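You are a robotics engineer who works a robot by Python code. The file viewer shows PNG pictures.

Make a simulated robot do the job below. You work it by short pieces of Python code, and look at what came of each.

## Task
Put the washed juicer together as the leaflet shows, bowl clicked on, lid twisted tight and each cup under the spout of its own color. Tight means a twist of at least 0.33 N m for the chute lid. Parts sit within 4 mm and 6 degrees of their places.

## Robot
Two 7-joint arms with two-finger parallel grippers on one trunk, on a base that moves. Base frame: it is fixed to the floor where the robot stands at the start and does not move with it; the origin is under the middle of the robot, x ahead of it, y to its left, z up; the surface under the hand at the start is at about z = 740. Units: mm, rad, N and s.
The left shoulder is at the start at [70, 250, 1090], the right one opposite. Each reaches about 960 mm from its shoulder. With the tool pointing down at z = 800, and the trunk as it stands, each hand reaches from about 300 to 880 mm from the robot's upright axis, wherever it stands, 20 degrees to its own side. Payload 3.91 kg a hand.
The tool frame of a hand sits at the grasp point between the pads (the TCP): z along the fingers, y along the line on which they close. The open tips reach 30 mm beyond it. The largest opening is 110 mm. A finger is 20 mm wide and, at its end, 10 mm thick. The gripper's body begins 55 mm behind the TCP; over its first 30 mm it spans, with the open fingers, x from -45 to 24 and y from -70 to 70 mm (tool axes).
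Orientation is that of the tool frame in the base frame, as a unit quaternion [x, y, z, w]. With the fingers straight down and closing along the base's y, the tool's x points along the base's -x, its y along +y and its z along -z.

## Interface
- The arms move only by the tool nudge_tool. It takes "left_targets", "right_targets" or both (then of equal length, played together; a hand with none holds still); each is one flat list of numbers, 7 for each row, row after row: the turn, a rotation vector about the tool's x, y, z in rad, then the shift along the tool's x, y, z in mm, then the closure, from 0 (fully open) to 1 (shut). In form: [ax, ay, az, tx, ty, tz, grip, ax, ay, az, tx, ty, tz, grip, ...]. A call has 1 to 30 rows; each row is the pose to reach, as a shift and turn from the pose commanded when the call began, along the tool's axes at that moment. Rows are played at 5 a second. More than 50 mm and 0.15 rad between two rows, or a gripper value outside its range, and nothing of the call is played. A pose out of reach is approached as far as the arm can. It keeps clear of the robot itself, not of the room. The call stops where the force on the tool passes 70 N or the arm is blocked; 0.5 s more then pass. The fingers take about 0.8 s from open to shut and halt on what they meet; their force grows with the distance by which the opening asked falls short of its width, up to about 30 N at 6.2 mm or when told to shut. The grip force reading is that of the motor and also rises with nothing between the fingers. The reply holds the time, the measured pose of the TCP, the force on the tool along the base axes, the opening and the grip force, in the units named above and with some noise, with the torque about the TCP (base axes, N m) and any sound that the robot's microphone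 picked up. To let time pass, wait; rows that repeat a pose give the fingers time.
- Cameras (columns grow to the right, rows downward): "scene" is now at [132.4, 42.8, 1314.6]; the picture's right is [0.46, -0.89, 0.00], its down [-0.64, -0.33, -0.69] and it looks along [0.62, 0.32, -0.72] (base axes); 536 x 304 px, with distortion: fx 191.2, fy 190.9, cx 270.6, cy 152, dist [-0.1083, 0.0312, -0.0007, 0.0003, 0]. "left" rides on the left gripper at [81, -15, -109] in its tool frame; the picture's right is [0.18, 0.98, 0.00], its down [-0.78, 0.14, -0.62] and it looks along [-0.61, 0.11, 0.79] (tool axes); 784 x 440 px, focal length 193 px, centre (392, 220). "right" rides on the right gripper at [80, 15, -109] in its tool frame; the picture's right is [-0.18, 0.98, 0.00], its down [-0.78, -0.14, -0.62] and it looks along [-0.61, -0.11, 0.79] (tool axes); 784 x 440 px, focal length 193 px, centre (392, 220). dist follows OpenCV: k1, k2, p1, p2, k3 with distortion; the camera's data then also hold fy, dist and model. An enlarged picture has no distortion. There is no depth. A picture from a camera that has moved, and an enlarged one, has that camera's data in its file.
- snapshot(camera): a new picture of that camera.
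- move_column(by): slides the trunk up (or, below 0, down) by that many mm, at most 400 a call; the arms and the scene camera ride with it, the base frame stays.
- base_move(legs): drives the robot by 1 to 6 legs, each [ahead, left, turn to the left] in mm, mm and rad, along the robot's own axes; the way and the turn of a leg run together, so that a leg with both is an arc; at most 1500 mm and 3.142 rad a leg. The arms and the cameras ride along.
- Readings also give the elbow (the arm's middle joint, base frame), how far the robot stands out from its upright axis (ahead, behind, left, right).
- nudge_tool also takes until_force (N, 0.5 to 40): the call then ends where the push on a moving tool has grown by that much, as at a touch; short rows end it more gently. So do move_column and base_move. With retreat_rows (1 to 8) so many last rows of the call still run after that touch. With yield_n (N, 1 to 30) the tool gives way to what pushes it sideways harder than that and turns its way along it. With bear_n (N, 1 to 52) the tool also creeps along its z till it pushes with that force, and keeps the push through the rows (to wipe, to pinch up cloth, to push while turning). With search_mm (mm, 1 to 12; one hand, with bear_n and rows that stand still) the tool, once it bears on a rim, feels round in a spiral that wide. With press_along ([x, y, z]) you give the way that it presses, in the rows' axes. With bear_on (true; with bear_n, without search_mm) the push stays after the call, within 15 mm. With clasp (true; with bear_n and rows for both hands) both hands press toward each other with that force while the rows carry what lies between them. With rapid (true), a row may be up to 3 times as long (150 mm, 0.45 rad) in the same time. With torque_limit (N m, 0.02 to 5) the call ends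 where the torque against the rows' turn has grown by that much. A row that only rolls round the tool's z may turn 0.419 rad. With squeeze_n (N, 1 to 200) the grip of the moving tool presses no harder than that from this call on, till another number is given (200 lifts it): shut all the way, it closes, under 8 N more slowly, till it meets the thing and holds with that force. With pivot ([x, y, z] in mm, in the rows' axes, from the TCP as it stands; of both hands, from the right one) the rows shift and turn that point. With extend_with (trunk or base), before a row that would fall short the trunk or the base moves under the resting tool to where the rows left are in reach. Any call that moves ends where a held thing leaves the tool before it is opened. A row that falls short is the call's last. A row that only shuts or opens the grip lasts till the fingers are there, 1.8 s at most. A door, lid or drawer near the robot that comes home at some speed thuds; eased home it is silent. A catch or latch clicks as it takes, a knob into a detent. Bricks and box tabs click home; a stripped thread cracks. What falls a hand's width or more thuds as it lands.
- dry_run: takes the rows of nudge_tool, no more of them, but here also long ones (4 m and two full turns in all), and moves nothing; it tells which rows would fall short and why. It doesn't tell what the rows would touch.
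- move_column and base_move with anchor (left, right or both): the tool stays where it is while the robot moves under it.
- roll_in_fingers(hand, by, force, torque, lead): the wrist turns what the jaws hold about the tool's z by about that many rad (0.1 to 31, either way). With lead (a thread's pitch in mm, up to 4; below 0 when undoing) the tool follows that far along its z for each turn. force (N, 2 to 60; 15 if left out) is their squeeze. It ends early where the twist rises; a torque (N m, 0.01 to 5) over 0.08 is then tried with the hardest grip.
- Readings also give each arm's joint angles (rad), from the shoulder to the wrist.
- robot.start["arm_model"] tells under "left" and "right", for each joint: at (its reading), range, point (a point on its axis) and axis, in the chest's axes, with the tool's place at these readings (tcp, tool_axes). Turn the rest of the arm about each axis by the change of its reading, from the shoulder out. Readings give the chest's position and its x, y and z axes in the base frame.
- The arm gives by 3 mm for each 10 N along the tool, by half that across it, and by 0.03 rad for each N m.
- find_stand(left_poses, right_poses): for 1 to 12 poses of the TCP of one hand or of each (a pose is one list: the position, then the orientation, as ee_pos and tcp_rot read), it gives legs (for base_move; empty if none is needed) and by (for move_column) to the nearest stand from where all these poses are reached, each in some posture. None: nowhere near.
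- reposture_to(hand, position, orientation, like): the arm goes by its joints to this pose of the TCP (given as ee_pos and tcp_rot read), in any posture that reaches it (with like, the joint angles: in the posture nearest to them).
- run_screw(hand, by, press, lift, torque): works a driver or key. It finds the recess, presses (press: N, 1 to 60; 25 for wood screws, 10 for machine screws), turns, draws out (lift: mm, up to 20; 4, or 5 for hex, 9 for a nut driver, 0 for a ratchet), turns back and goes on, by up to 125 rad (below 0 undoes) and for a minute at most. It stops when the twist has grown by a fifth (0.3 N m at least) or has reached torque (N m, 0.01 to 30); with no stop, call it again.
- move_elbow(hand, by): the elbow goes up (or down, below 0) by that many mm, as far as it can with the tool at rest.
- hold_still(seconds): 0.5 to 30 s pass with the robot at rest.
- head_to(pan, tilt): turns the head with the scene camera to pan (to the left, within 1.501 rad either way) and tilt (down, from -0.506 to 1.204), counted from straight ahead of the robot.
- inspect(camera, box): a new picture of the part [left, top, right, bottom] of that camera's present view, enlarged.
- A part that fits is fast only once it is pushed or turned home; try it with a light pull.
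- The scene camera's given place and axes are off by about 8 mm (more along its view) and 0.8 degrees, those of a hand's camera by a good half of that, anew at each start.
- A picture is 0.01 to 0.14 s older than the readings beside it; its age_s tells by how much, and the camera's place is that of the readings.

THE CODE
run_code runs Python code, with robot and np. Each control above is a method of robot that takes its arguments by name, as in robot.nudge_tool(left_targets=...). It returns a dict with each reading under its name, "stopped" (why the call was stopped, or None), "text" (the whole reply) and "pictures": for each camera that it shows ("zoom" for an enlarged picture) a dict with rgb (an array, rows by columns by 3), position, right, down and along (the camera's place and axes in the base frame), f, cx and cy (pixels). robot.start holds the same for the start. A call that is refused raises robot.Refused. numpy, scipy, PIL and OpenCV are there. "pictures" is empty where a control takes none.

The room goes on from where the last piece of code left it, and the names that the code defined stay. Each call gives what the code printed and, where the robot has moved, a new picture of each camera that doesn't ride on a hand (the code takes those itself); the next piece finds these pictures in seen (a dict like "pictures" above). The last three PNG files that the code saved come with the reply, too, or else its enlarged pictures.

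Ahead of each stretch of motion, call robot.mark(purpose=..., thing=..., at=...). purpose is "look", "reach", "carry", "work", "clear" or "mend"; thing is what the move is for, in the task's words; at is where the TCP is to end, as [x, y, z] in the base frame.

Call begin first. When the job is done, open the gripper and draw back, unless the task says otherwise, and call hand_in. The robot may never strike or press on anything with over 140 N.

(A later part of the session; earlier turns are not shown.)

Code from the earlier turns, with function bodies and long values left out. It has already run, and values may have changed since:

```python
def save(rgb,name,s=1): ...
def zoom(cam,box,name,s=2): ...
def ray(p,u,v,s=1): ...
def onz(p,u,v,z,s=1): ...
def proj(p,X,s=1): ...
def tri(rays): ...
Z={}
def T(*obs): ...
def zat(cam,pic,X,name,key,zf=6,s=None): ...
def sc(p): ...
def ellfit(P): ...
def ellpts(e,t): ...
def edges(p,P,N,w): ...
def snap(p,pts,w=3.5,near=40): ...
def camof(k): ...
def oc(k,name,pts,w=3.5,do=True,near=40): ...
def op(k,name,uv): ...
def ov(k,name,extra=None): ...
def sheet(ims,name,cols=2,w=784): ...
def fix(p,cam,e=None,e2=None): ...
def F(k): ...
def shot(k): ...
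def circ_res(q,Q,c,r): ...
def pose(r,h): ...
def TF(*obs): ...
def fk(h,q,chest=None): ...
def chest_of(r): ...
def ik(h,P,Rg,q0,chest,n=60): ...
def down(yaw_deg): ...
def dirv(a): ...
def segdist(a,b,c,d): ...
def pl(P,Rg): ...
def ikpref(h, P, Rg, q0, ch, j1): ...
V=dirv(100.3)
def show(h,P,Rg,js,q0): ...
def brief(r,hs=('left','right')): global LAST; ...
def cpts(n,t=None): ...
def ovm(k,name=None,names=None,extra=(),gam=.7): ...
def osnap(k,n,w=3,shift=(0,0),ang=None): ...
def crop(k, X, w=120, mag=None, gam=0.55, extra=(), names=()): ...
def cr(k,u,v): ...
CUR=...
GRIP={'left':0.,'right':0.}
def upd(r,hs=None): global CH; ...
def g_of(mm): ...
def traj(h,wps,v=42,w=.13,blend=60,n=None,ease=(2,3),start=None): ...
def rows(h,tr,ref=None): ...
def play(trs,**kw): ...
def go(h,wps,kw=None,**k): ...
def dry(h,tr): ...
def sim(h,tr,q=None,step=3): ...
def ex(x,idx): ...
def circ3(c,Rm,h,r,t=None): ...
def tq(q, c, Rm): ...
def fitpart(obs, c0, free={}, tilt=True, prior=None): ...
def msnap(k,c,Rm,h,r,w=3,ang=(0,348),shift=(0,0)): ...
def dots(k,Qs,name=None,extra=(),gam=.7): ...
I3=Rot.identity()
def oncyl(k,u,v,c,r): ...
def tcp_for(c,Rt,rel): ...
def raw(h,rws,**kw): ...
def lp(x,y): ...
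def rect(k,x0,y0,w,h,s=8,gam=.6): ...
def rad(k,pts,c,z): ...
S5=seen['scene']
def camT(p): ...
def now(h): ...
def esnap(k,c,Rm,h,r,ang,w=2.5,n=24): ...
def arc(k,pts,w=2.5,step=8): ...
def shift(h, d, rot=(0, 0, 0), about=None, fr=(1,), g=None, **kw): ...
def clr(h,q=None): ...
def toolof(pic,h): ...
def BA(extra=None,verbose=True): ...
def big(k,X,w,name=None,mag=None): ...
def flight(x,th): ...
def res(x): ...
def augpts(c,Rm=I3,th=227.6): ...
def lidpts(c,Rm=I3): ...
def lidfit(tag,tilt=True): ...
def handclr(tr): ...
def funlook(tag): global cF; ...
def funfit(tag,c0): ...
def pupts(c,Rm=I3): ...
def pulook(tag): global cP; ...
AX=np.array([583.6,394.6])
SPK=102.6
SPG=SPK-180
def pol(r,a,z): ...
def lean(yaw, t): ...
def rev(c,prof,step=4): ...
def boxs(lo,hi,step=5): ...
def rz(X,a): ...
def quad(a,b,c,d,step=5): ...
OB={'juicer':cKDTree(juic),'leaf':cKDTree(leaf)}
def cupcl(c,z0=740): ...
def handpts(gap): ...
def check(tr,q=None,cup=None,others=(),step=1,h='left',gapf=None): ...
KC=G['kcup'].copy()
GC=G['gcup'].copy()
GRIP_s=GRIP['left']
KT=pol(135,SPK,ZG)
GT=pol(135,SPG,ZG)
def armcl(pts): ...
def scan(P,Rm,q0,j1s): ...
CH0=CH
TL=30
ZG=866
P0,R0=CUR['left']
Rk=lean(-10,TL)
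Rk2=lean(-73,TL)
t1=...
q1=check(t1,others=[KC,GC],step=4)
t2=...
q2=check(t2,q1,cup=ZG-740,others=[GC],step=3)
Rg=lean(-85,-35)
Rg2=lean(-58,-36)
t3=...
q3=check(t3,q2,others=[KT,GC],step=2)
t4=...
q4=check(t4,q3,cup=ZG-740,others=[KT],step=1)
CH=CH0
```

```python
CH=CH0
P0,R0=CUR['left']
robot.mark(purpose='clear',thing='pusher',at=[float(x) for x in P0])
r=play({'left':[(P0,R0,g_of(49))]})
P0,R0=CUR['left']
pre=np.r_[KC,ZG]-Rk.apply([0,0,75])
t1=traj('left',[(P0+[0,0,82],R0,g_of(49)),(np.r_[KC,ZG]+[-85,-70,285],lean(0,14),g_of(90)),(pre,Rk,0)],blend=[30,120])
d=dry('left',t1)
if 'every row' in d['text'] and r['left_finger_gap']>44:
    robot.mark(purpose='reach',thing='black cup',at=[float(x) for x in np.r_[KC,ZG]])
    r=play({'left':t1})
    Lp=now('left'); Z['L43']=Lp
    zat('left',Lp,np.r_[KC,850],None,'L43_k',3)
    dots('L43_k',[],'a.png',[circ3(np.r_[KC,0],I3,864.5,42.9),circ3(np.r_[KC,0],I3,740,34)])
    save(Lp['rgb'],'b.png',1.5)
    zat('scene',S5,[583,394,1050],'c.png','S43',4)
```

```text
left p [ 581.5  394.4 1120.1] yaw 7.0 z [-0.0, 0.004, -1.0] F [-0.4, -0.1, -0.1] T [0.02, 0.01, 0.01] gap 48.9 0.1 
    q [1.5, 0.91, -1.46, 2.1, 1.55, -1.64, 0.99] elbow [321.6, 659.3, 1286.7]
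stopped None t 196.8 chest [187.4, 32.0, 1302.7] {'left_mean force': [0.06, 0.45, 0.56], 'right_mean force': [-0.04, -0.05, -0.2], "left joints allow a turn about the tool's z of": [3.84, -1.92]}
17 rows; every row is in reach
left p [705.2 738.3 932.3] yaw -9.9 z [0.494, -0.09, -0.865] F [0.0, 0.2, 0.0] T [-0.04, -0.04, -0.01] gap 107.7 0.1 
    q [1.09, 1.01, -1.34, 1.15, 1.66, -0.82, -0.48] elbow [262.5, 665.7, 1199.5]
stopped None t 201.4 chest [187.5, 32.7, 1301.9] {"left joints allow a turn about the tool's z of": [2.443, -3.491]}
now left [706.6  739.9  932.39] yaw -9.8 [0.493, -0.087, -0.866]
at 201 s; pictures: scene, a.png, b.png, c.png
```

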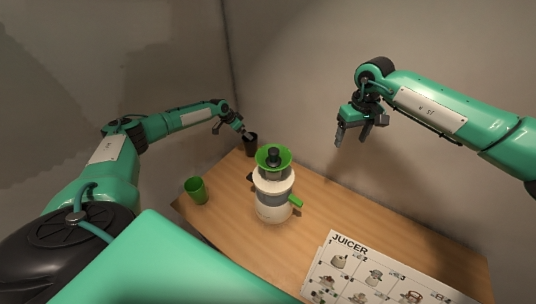

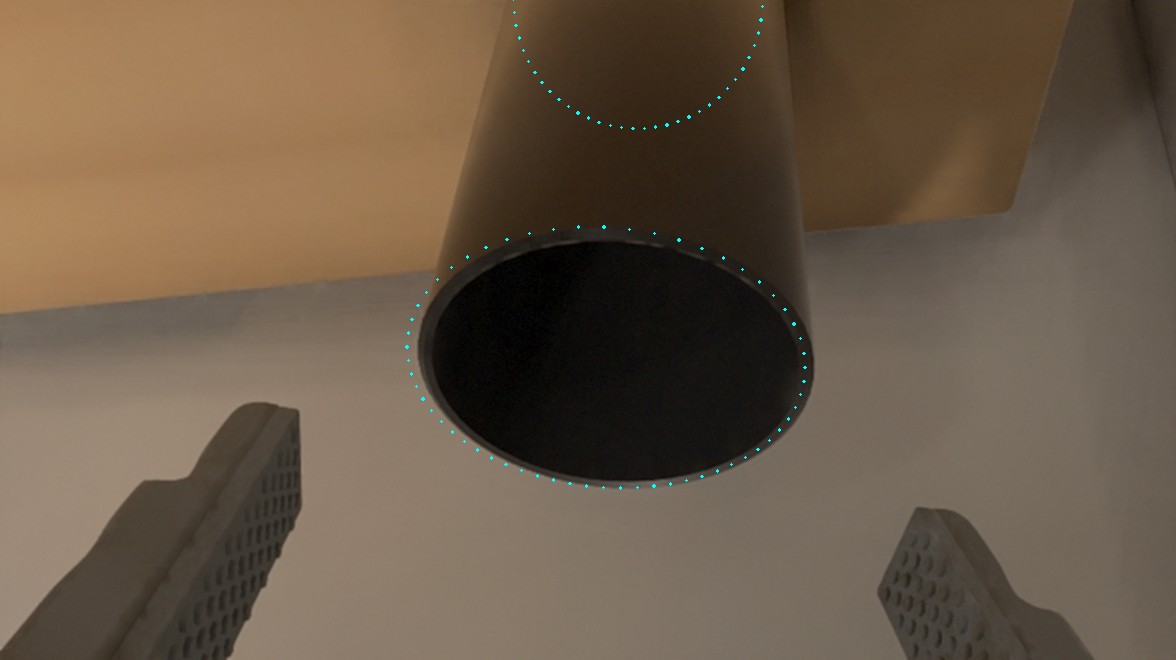

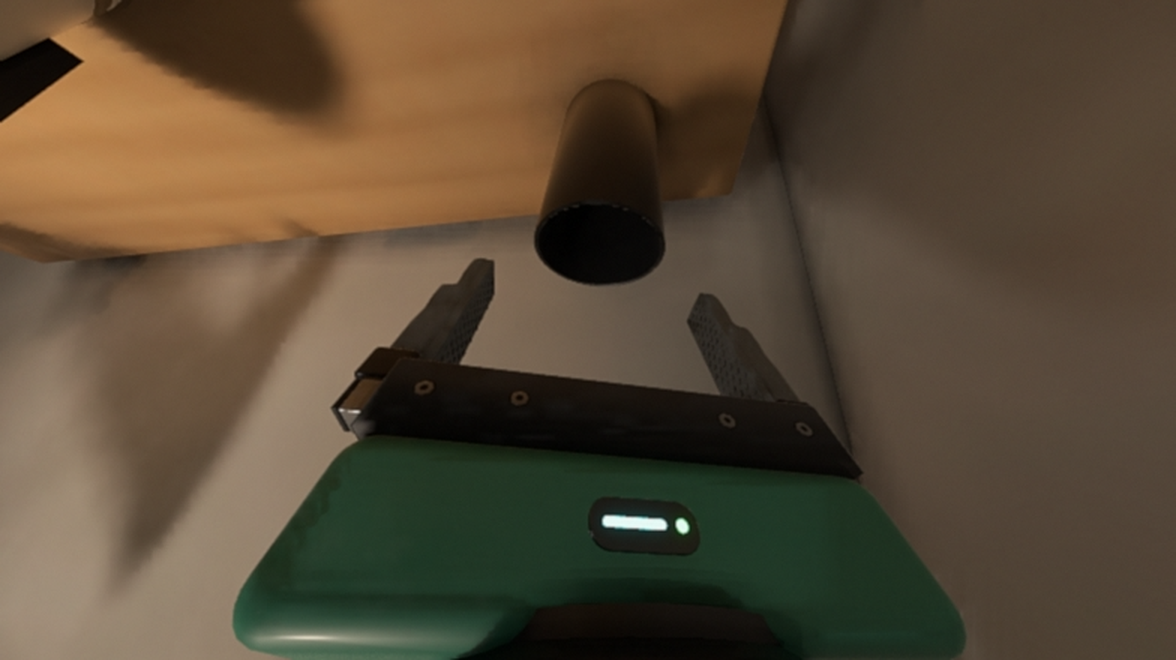

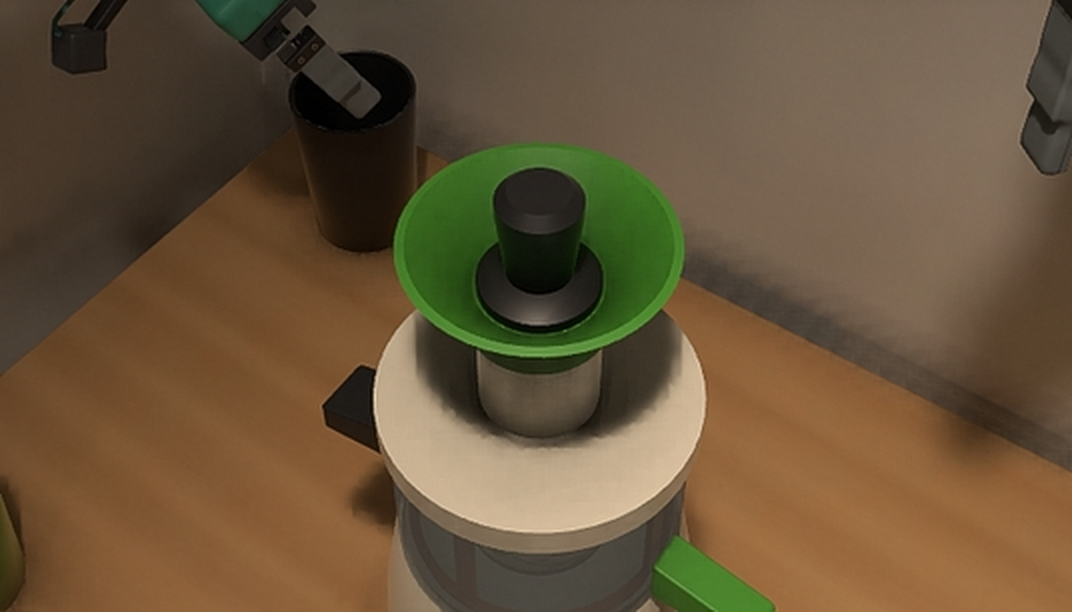

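```python
Q=esnap('L43_k',np.r_[KC+[0.3,2.3],0],I3,864.5,42.6,(-100,80),2.5,30)
c,_=fitpart([('L43_k',Q,124.5,'r')],np.r_[KC,740],{'r':42.9},False,lambda x:[(x[2]-740)/.7])
dots('L43_k',[Q],'a.png',[circ3(c,I3,124.5,42.6)])
# spout side face in the scene zoom
def on_plane(k,u,v,p0,n):
    s=sc(Z[k]); o,d=ray(F(k),u/s,v/s); return o+d*((p0-o)@n)/(d@n)
def d3(a): return np.r_[dirv(a)[:2],0]
nrm=d3(SPK+90)
for u,v in ((323,405),(327,425),(379,450),(375,421),(360,366)):
    X=on_plane('S43',u,v,np.r_[AX,0]+17*nrm,nrm); print((X-np.r_[AX,0])@d3(SPK),X[2])
print(CUR['left'][0])
```

```text
c [740.41 735.34 740.  ] +- [0.92 0.1  0.7 ] tilt mrad [ 0. -0.] +- [0.01 0.01] {'r': (np.float64(42.6), np.float64(0.3))} [0.29]
120.83447279341138 916.5737789539975
120.43285425569017 899.5418177307564
86.3332416930821 903.7842766776245
86.44320406200357 928.6216471480609
91.42060213021765 969.3254153277051
[706.6  739.9  932.39]
at 201 s; pictures: a.png
```

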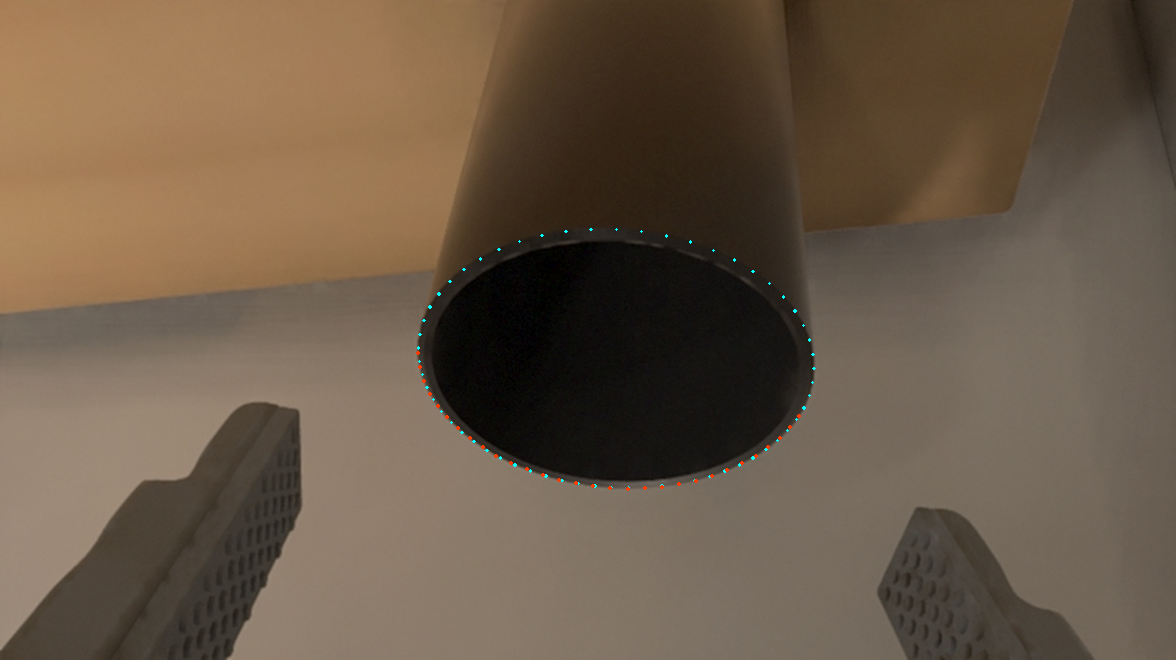

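```python
KC=c[:2].copy()
robot.mark(purpose='reach',thing='black cup',at=[float(x) for x in np.r_[KC,865]])
tr=traj('left',[(np.r_[KC,865],Rk,0)],v=30,ease=(1,2))
tr.append((tr[-1][0],Rk,1.0))
r=play({'left':tr},squeeze_n=20)
Lp=now('left'); Z['L44']=Lp
zat('left',Lp,np.r_[KC,850],None,'L44_k',3)
dots('L44_k',[],'a.png',[circ3(np.r_[KC,0],I3,864.5,42.6)])
zat('scene',S5,np.r_[KC,850],'b.png','S44',6)
```

```text
left p [740.5 734.8 863.6] yaw -9.9 z [0.489, -0.087, -0.868] F [0.9, 0.9, -0.2] T [0.01, 0.05, -0.03] gap 85.1 17.7 
    q [1.04, 0.83, -1.34, 0.89, 1.72, -0.76, -0.63] elbow [316.3, 635.8, 1161.1]
stopped None t 204.2 chest [187.2, 33.2, 1300.9] {"left joints allow a turn about the tool's z of": [2.269, -3.665]}
now left [740.39 735.38 861.63] yaw -9.9 [0.49, -0.088, -0.868]
at 204 s; pictures: scene, a.png, b.png
```

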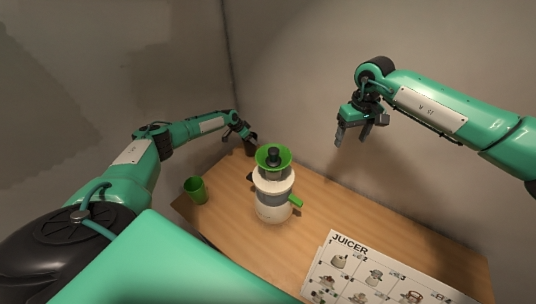

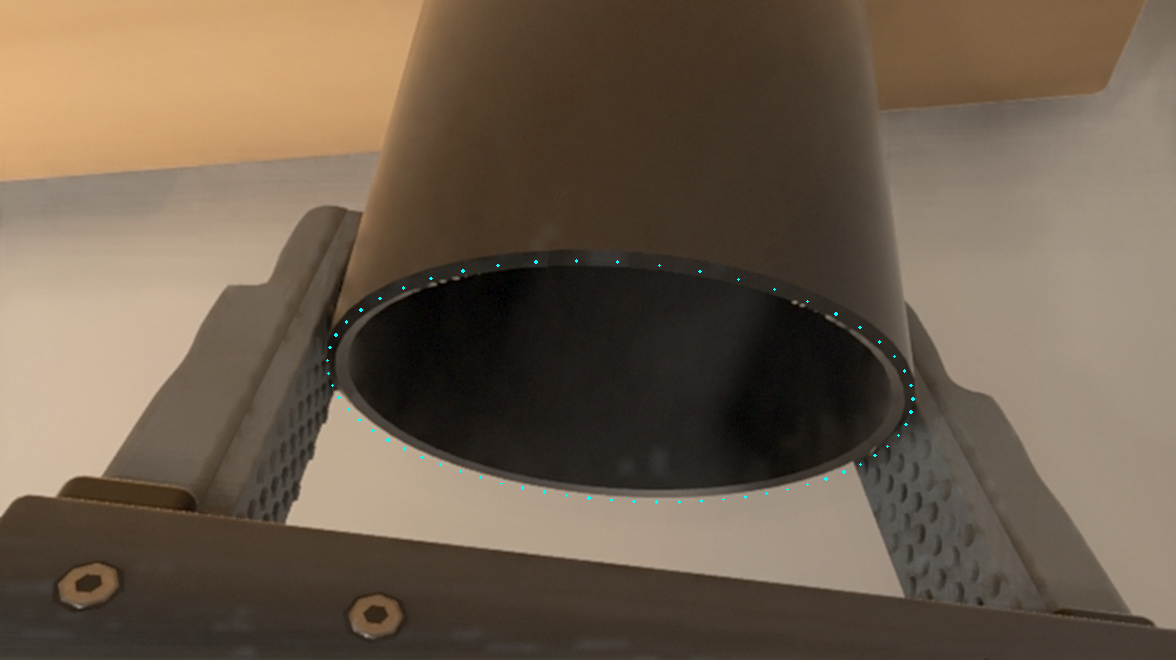

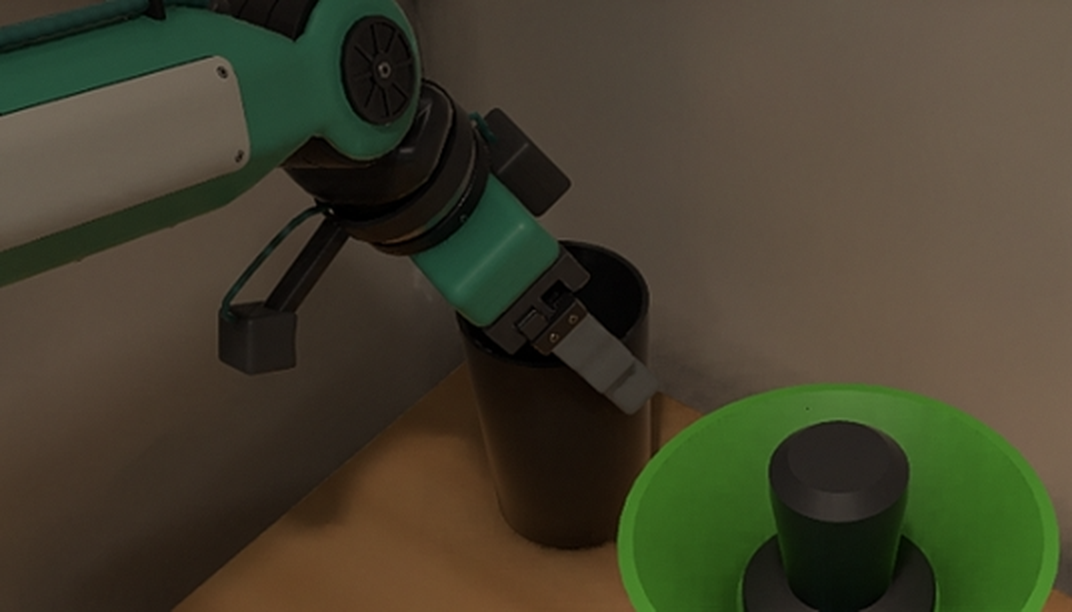

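```python
P0,R0=CUR['left']; P0=np.r_[P0[:2],863.3]; CUR['left']=(P0,R0); ZK=863.3
Rk2=lean(SPK-180+3,TL)
t2=traj('left',[(np.r_[KC+[-4,-3],ZK+28],Rk),(pol(225,SPK-8,ZK+24),lean(-68,TL)),(pol(172,SPK,ZK+12),Rk2)],blend=[22,45],v=36,w=.11)
check(t2,cup=ZK-740,others=[GC],step=4)
d=dry('left',t2)
if 'every row' in d['text']:
    robot.mark(purpose='carry',thing='black cup',at=[float(x) for x in pol(135,SPK,ZK)])
    r=play({'left':t2})
    Lp=now('left'); Z['L45']=Lp
    zat('left',Lp,pol(130,SPK,870),None,'L45_k',2.2)
    Pn=CUR['left'][0]
    dots('L45_k',[],'a.png',[circ3(Pn,I3,1.2,42.6),circ3(np.r_[AX,0],I3,742,85),circ3(np.r_[AX,0],I3,894,69)])
    zat('scene',S5,pol(110,SPK,850),None,'S45',4.5)
    dots('S45',[],'b.png',[circ3(Pn,I3,1.2,42.6),circ3(Pn,I3,-123.3,34),circ3(np.r_[AX,0],I3,742,85)])
```

```text
0 [739 734 874] e0 q[ 1.1  0.8 -1.3  0.9  1.7 -0.8 -0.6] elb[ 316  638 1166] v e571 w623 h692 | juicer h176 a204 c228 leaf h547 a514 c568 cup0 h177 a194 c285
 4 [687 700 890] e0 q[ 1.   1.  -1.3  1.1  1.8 -0.9 -0.9] elb[ 263  660 1179] v e602 w623 h683 | juicer h144 a188 c170 leaf h506 a535 c526 cup0 h142 a193 c230
 8 [618 654 889] e0 q[ 0.9  1.1 -1.3  1.3  1.9 -1.  -1.2] elb[ 216  671 1187] v e622 w615 h684 | juicer h85 a162 c98 leaf h463 a518 c473 cup0 h106 a166 c161
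12 [566 607 884] e0 q[ 0.9  1.2 -1.3  1.5  1.9 -1.1 -1.5] elb[ 194  675 1194] v e629 w590 h661 | juicer h62 a133 c45 leaf h440 a485 c428 cup0 h89 a140 c118
15 [546 562 875] e0 q[ 0.9  1.2 -1.3  1.6  1.9 -1.  -1.5] elb[ 184  675 1194] v e632 w550 h620 | juicer h43 a96 c12 leaf h404 a442 c385 cup0 h64 a126 c119
16 rows; every row is in reach
left p [544.5 562.6 875.5] yaw -74.9 z [0.133, -0.481, -0.866] F [0.1, 0.0, -1.1] T [0.0, 0.0, 0.0] gap 85.1 18.3 
    q [0.85, 1.19, -1.33, 1.61, 1.85, -1.01, -1.45] elbow [179.2, 673.1, 1196.5]
stopped None t 207.9 chest [186.3, 31.9, 1303.6] {"left joints allow a turn about the tool's z of": [1.571, -4.538]}
now left [543.15 562.89 874.69] yaw -74.6 [0.133, -0.48, -0.867]
at 208 s; pictures: scene, a.png, b.png
```

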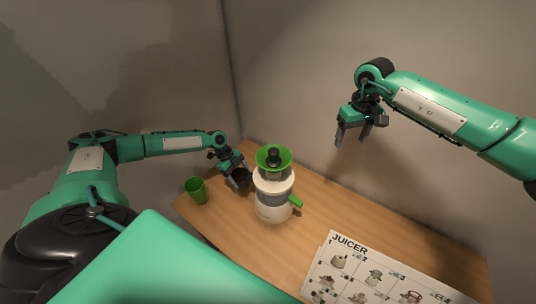

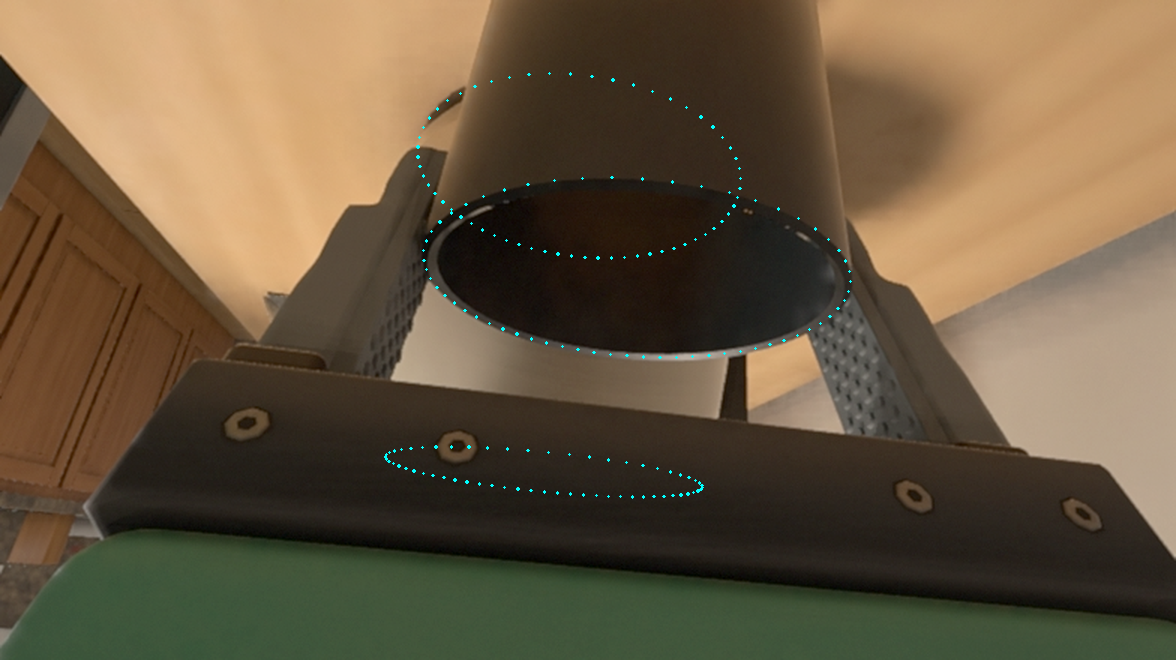

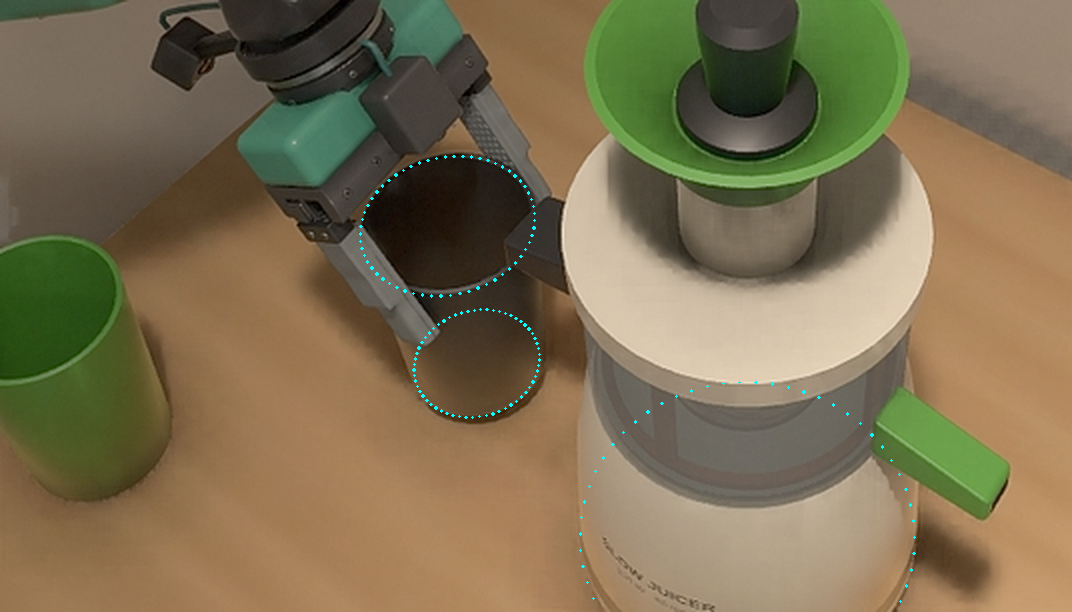

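```python
Pn=np.array([543.6,562.8,875.]); c0=Pn+[0,0,-123.5]
Q1=esnap('L45_k',c0,I3,124.5,42.6,(-165,-25),2.5,30)
Q2=esnap('S45',c0,I3,0,36,(190,300),2.5,16)
Q3=esnap('S45',c0,I3,124.5,42.6,(0,60),2.5,12)
im1=dots('L45_k',[Q1],'a.png'); im2=dots('S45',[Q2,Q3],'b.png')
c,Rc=fitpart([('L45_k',Q1,124.5,42.6)],c0,{},False)
print(c+[0,0,124.5]-CUR['left'][0])
c,Rc=fitpart([('S45',Q2,0,'rb'),('S45',Q3,124.5,42.6)],c0,{'rb':36},False,lambda x:[(x[2]-c0[2])/1])
zat('scene',S5,pol(60,SPK+60,790),None,'S45b',5)
dots('S45b',[],'c.png',[circ3(np.r_[AX,0],I3,742,86),circ3(np.r_[AX,0],I3,999,74),circ3(c,I3,0,36)])
```

```text
c [544.63 555.48 749.29] +- [0.65 6.06 2.31] tilt mrad [ 0. -0.] +- [0.01 0.01] {} [0.36]
[ 1.48 -7.41 -0.91]
c [545.15 563.11 751.63] +- [0.59 0.84 1.  ] tilt mrad [-0. -0.] +- [0.01 0.01] {'rb': (np.float64(39.2), np.float64(0.4))} [0.28, 1.13]
at 208 s; pictures: a.png, b.png, c.png
```

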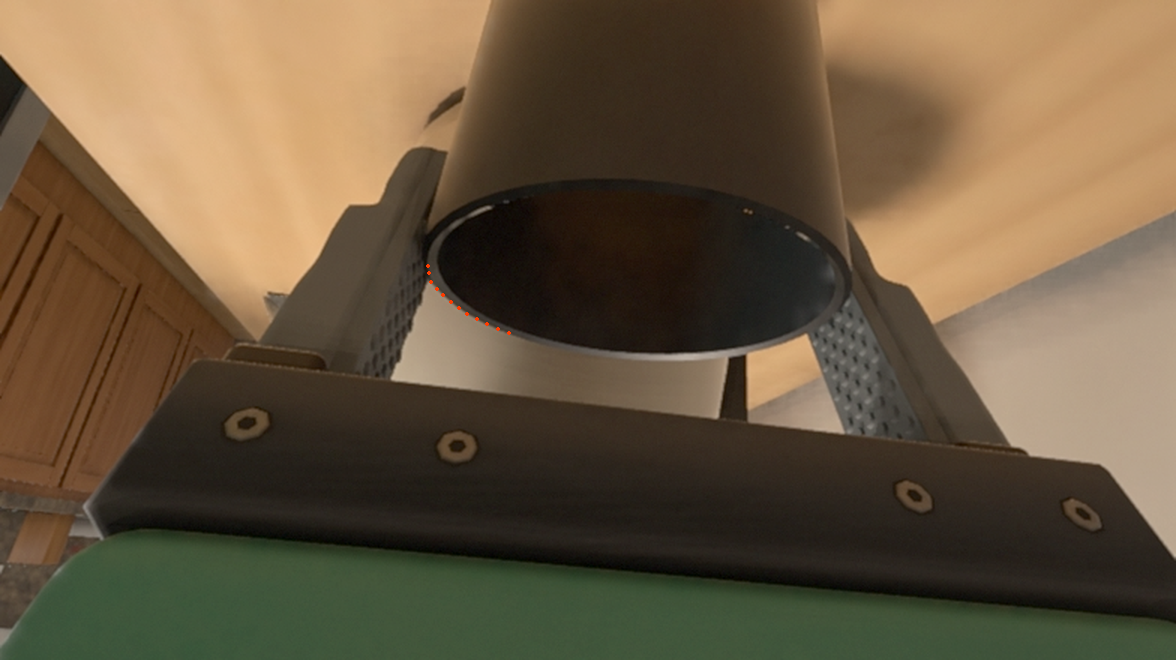

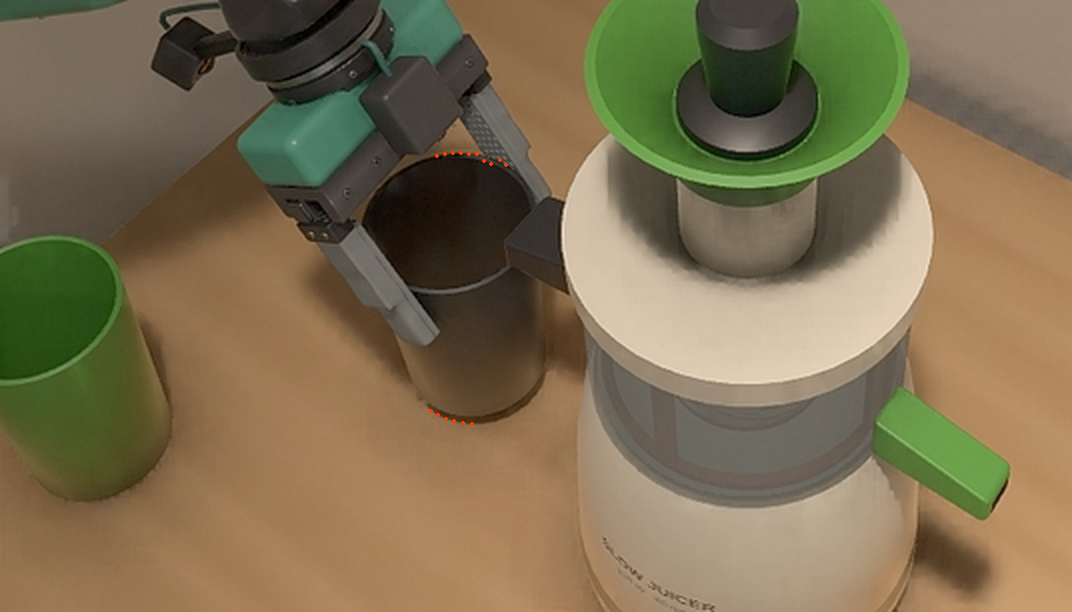

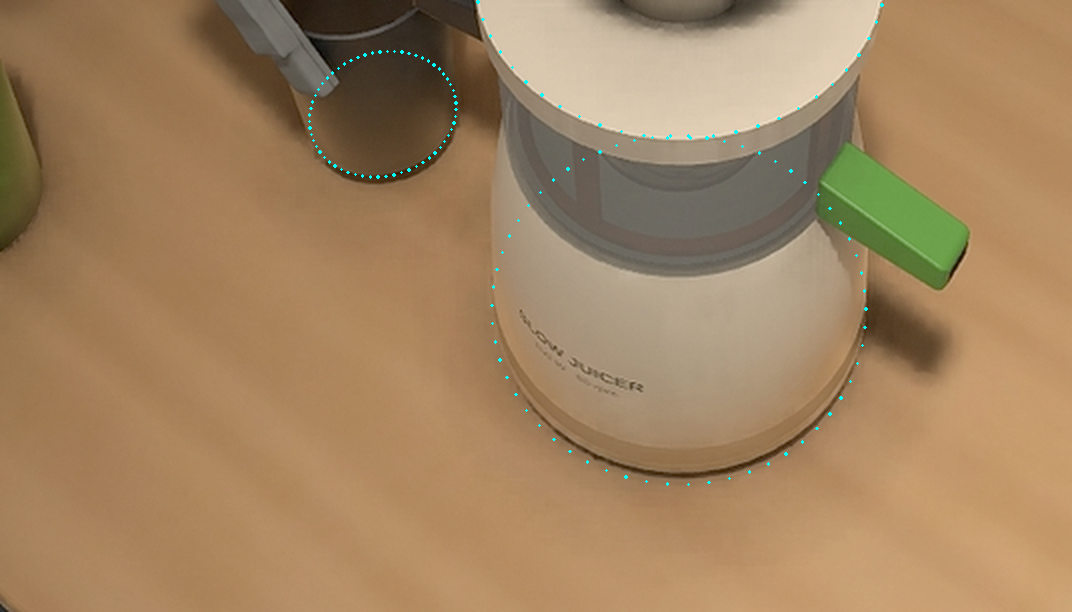

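```python
SPK=102.3; SPG=SPK-180; KT=pol(135,SPK,ZK)
R0=CUR['left'][1]; CUR['left']=(np.array([544.5,562.8,875.2]),R0)
robot.mark(purpose='carry',thing='black cup',at=[float(x) for x in KT])
r=go('left',[(KT+[0,0,4],R0)],v=14,ease=(1,2))
Lp=now('left'); Z['L46']=Lp
zat('left',Lp,pol(130,SPK,870),None,'L46_k',2.2)
ex=[circ3(KT,I3,4+1.2,42.6),circ3(KT,I3,4-123.3,38)]
dots('L46_k',[],'a.png',ex[:1]+[circ3(np.r_[AX,0],I3,746,85)])
zat('scene',S5,pol(110,SPK,850),None,'S46',6)
dots('S46',[],'b.png',ex)
save(Z['S46']['rgb'],'c.png',2)
```

```text
left p [555.  525.7 868.2] yaw -74.7 z [0.134, -0.481, -0.866] F [0.1, 0.3, -1.1] T [-0.02, -0.01, -0.02] gap 85.1 18.3 
    q [0.85, 1.14, -1.34, 1.65, 1.78, -0.98, -1.35] elbow [191.0, 672.1, 1184.4]
stopped None t 209.3 chest [186.4, 31.9, 1303.6] {"left joints allow a turn about the tool's z of": [1.571, -4.363]}
now left [554.16 525.13 867.05] yaw -74.6 [0.133, -0.482, -0.866]
at 209 s; pictures: scene, a.png, b.png, c.png
```

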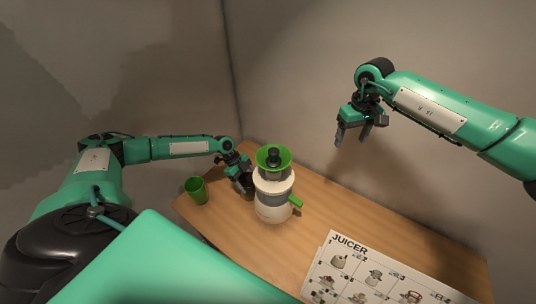

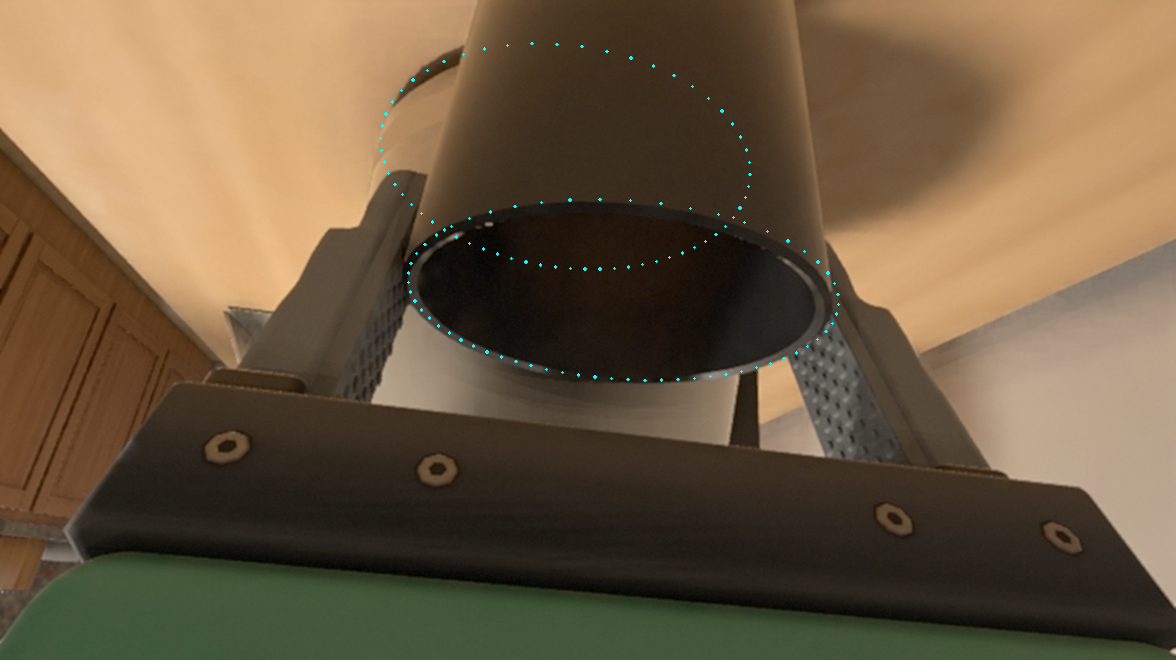

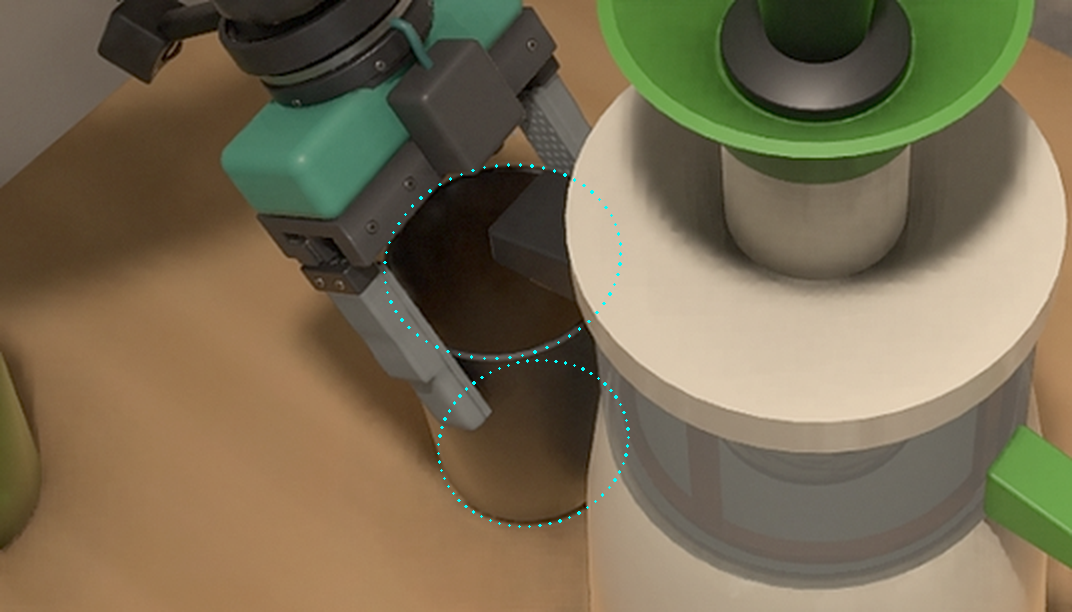

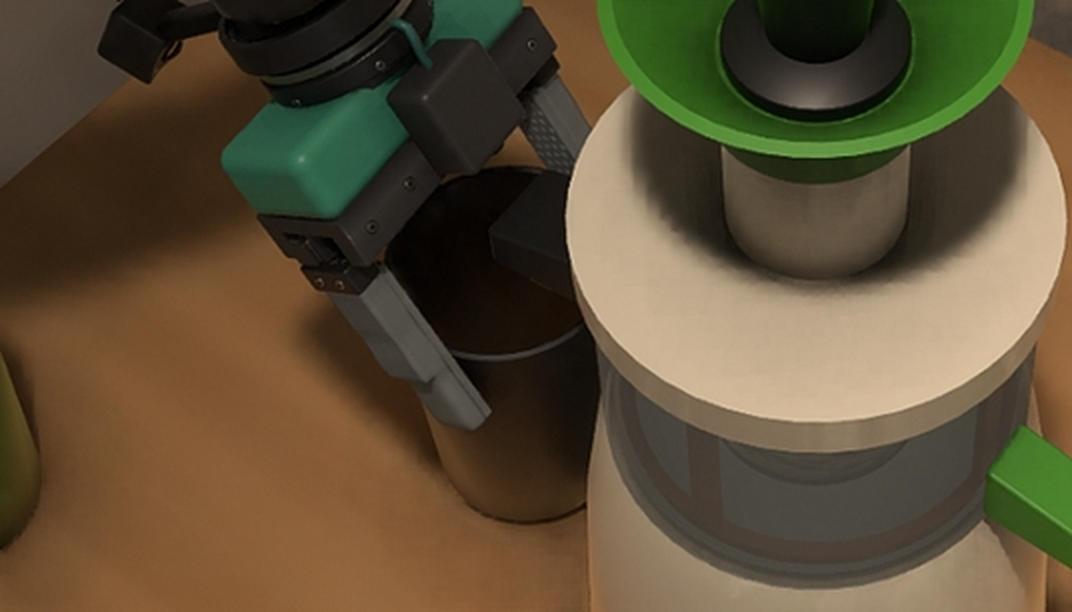

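```python
robot.mark(purpose='carry',thing='black cup',at=[float(x) for x in KT])
P0,R0=CUR['left']
tr=[(P0+np.array([0.1,0.8,0])*min(1,(i+1)/2)+[0,0,-1.5*(i+1)],R0,1.0) for i in range(6)]
r=play({'left':tr},until_force=2)
Lp=now('left')
zat('scene',S5,pol(110,SPK,850),None,'S47',6)
ex=[circ3(KT,I3,1.2,42.6),circ3(KT,I3,-123.3,37)]
dots('S47',[],'b.png',ex)
```

```text
left p [553.8 527.7 863.9] yaw -74.7 z [0.134, -0.481, -0.866] F [0.2, 0.3, -0.5] T [0.02, 0.0, -0.04] gap 85.1 17.7 
    q [0.84, 1.14, -1.34, 1.64, 1.79, -0.97, -1.36] elbow [189.6, 670.8, 1183.7]
stopped stopped in row 5 (left hand): the force on the tool changed by as much as was asked; the commanded pose now lies on the row's line, as far along as the tool got t 210.7 chest [186.5, 31.9, 1303.6] {"left joints allow a turn about the tool's z of": [1.571, -4.363], 'stopped in row 5 (left hand)': "the force on the tool changed by as much as was asked; the commanded pose now lies on the row's line, as far along as the tool got"}
now left [555.6  527.91 862.58] yaw -74.6 [0.134, -0.48, -0.867]
at 211 s; pictures: scene, b.png
```

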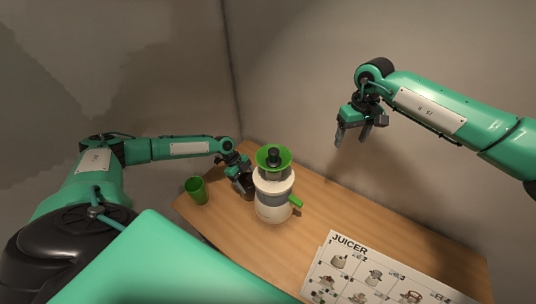

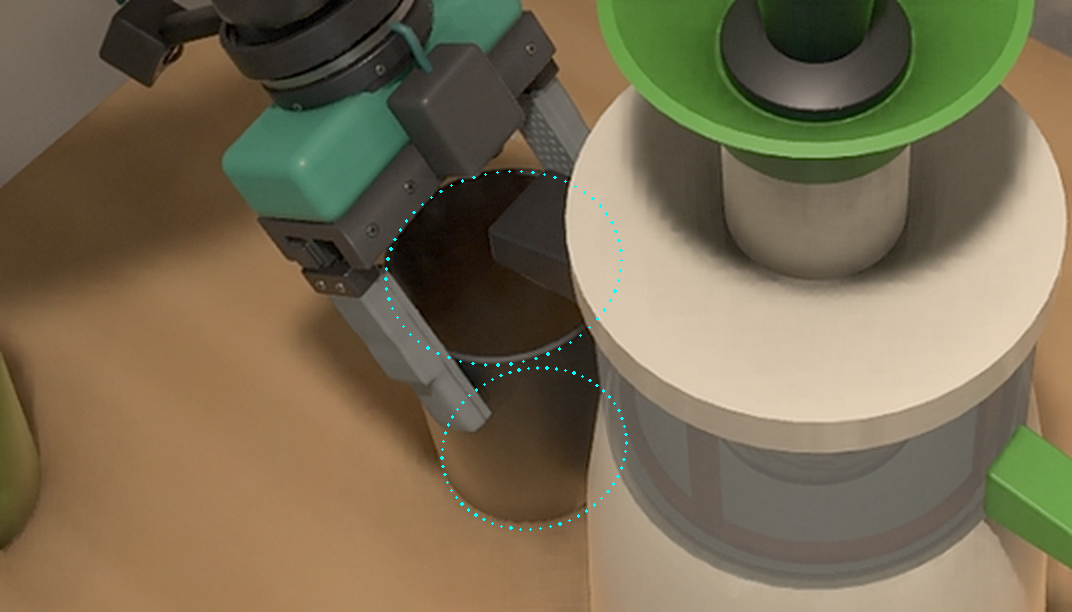

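```python
P0,R0=CUR['left']; P0=np.array([554.8,527.6,863.2]); CUR['left']=(P0,R0)
Rg=lean(-82,-35); ZG=865.5
pre=np.r_[GC,ZG]-Rg.apply([0,0,75])
robot.mark(purpose='clear',thing='black cup',at=[float(x) for x in P0])
r=play({'left':[(P0,R0,g_of(106))]})
CUR['left']=(P0,R0)
t3=traj('left',[(P0-R0.apply([0,0,105]),R0,g_of(106)),(pre+[18,-14,22],lean(-81,-29),0),(pre,Rg,0)],blend=[45,25])
check(t3,others=[KT,GC],step=3)
d=dry('left',t3)
if 'every row' in d['text'] and r['left_finger_gap']>100:
    robot.mark(purpose='reach',thing='green cup',at=[float(x) for x in np.r_[GC,ZG]])
    r=play({'left':t3})
    Lp=now('left'); Z['L48']=Lp
    zat('left',Lp,np.r_[GC,850],None,'L48_g',3)
    dots('L48_g',[],'a.png',[circ3(np.r_[GC,0],I3,864.5,42.6),circ3(np.r_[GC,0],I3,743,33)])
    save(Lp['rgb'],'b.png',1.5)
    zat('scene',S5,pol(110,SPK,850),None,'S48',6)
    dots('S48',[],'c.png',ex)
```

```text
left p [553.6 528.2 863.6] yaw -74.8 z [0.137, -0.483, -0.865] F [0.0, 0.2, 0.2] T [-0.01, 0.0, -0.01] gap 106.1 0.1 
    q [0.84, 1.14, -1.34, 1.64, 1.79, -0.98, -1.36] elbow [189.6, 670.8, 1183.7]
stopped None t 211.2 chest [186.4, 31.8, 1303.6] {'left_mean force': [0.22, 0.43, -0.2], 'right_mean force': [-0.1, -0.26, -0.09], "left joints allow a turn about the tool's z of": [1.571, -4.363]}
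 0 [553 534 874] e0 q[ 0.9  1.1 -1.3  1.6  1.8 -1.  -1.4] elb[ 191  671 1188] v e626 w520 h591 | juicer h27 a72 leaf h374 a413 cup0 h10 a88 cup1 h69 a137
 3 [524 580 948] e0 q[ 0.9  1.3 -1.3  1.7  1.9 -1.1 -1.4] elb[ 149  682 1233] v e644 w565 h638 | juicer h53 a151 leaf h415 a462 cup0 h58 a176 cup1 h115 a179
 6 [486 592 952] e0 q[ 1.   1.4 -1.3  1.9  1.4 -1.2 -1.1] elb[ 131  683 1251] v e649 w520 h621 | juicer h77 a129 leaf h421 a434 cup0 h64 a190 cup1 h80 a193
 9 [436 605 950] e0 q[ 1.   1.4 -1.4  2.1  1.1 -1.4 -0.9] elb[ 114  682 1260] v e651 w474 h600 | juicer h96 a114 leaf h409 a406 cup0 h82 a189 cup1 h61 a188
12 [399 617 944] e0 q[ 0.9  1.4 -1.5  2.2  0.7 -1.6 -0.8] elb[ 113  681 1253] v e650 w438 h579 | juicer h92 a102 leaf h387 a369 cup0 h108 a176 cup1 h53 a171
14 [380 629 927] e0 q[ 0.9  1.4 -1.5  2.2  0.6 -1.5 -0.8] elb[ 107  680 1253] v e650 w442 h585 | juicer h101 a118 leaf h395 a372 cup0 h103 a166 cup1 h39 a147
15 rows; every row is in reach
left p [378.1 628.9 926.5] yaw -81.9 z [-0.075, 0.568, -0.82] F [0.8, 0.2, -0.4] T [0.01, 0.0, -0.01] gap 108.9 0.1 
    q [0.8, 1.43, -1.46, 2.2, 0.61, -1.55, -0.76] elbow [101.8, 678.5, 1251.6]
stopped None t 214.6 chest [185.9, 31.8, 1303.6] {"left joints allow a turn about the tool's z of": [2.269, -3.84]}
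now left [378.18 629.3  926.04] yaw -81.8 [-0.079, 0.57, -0.818]
at 215 s; pictures: scene, a.png, b.png, c.png
```

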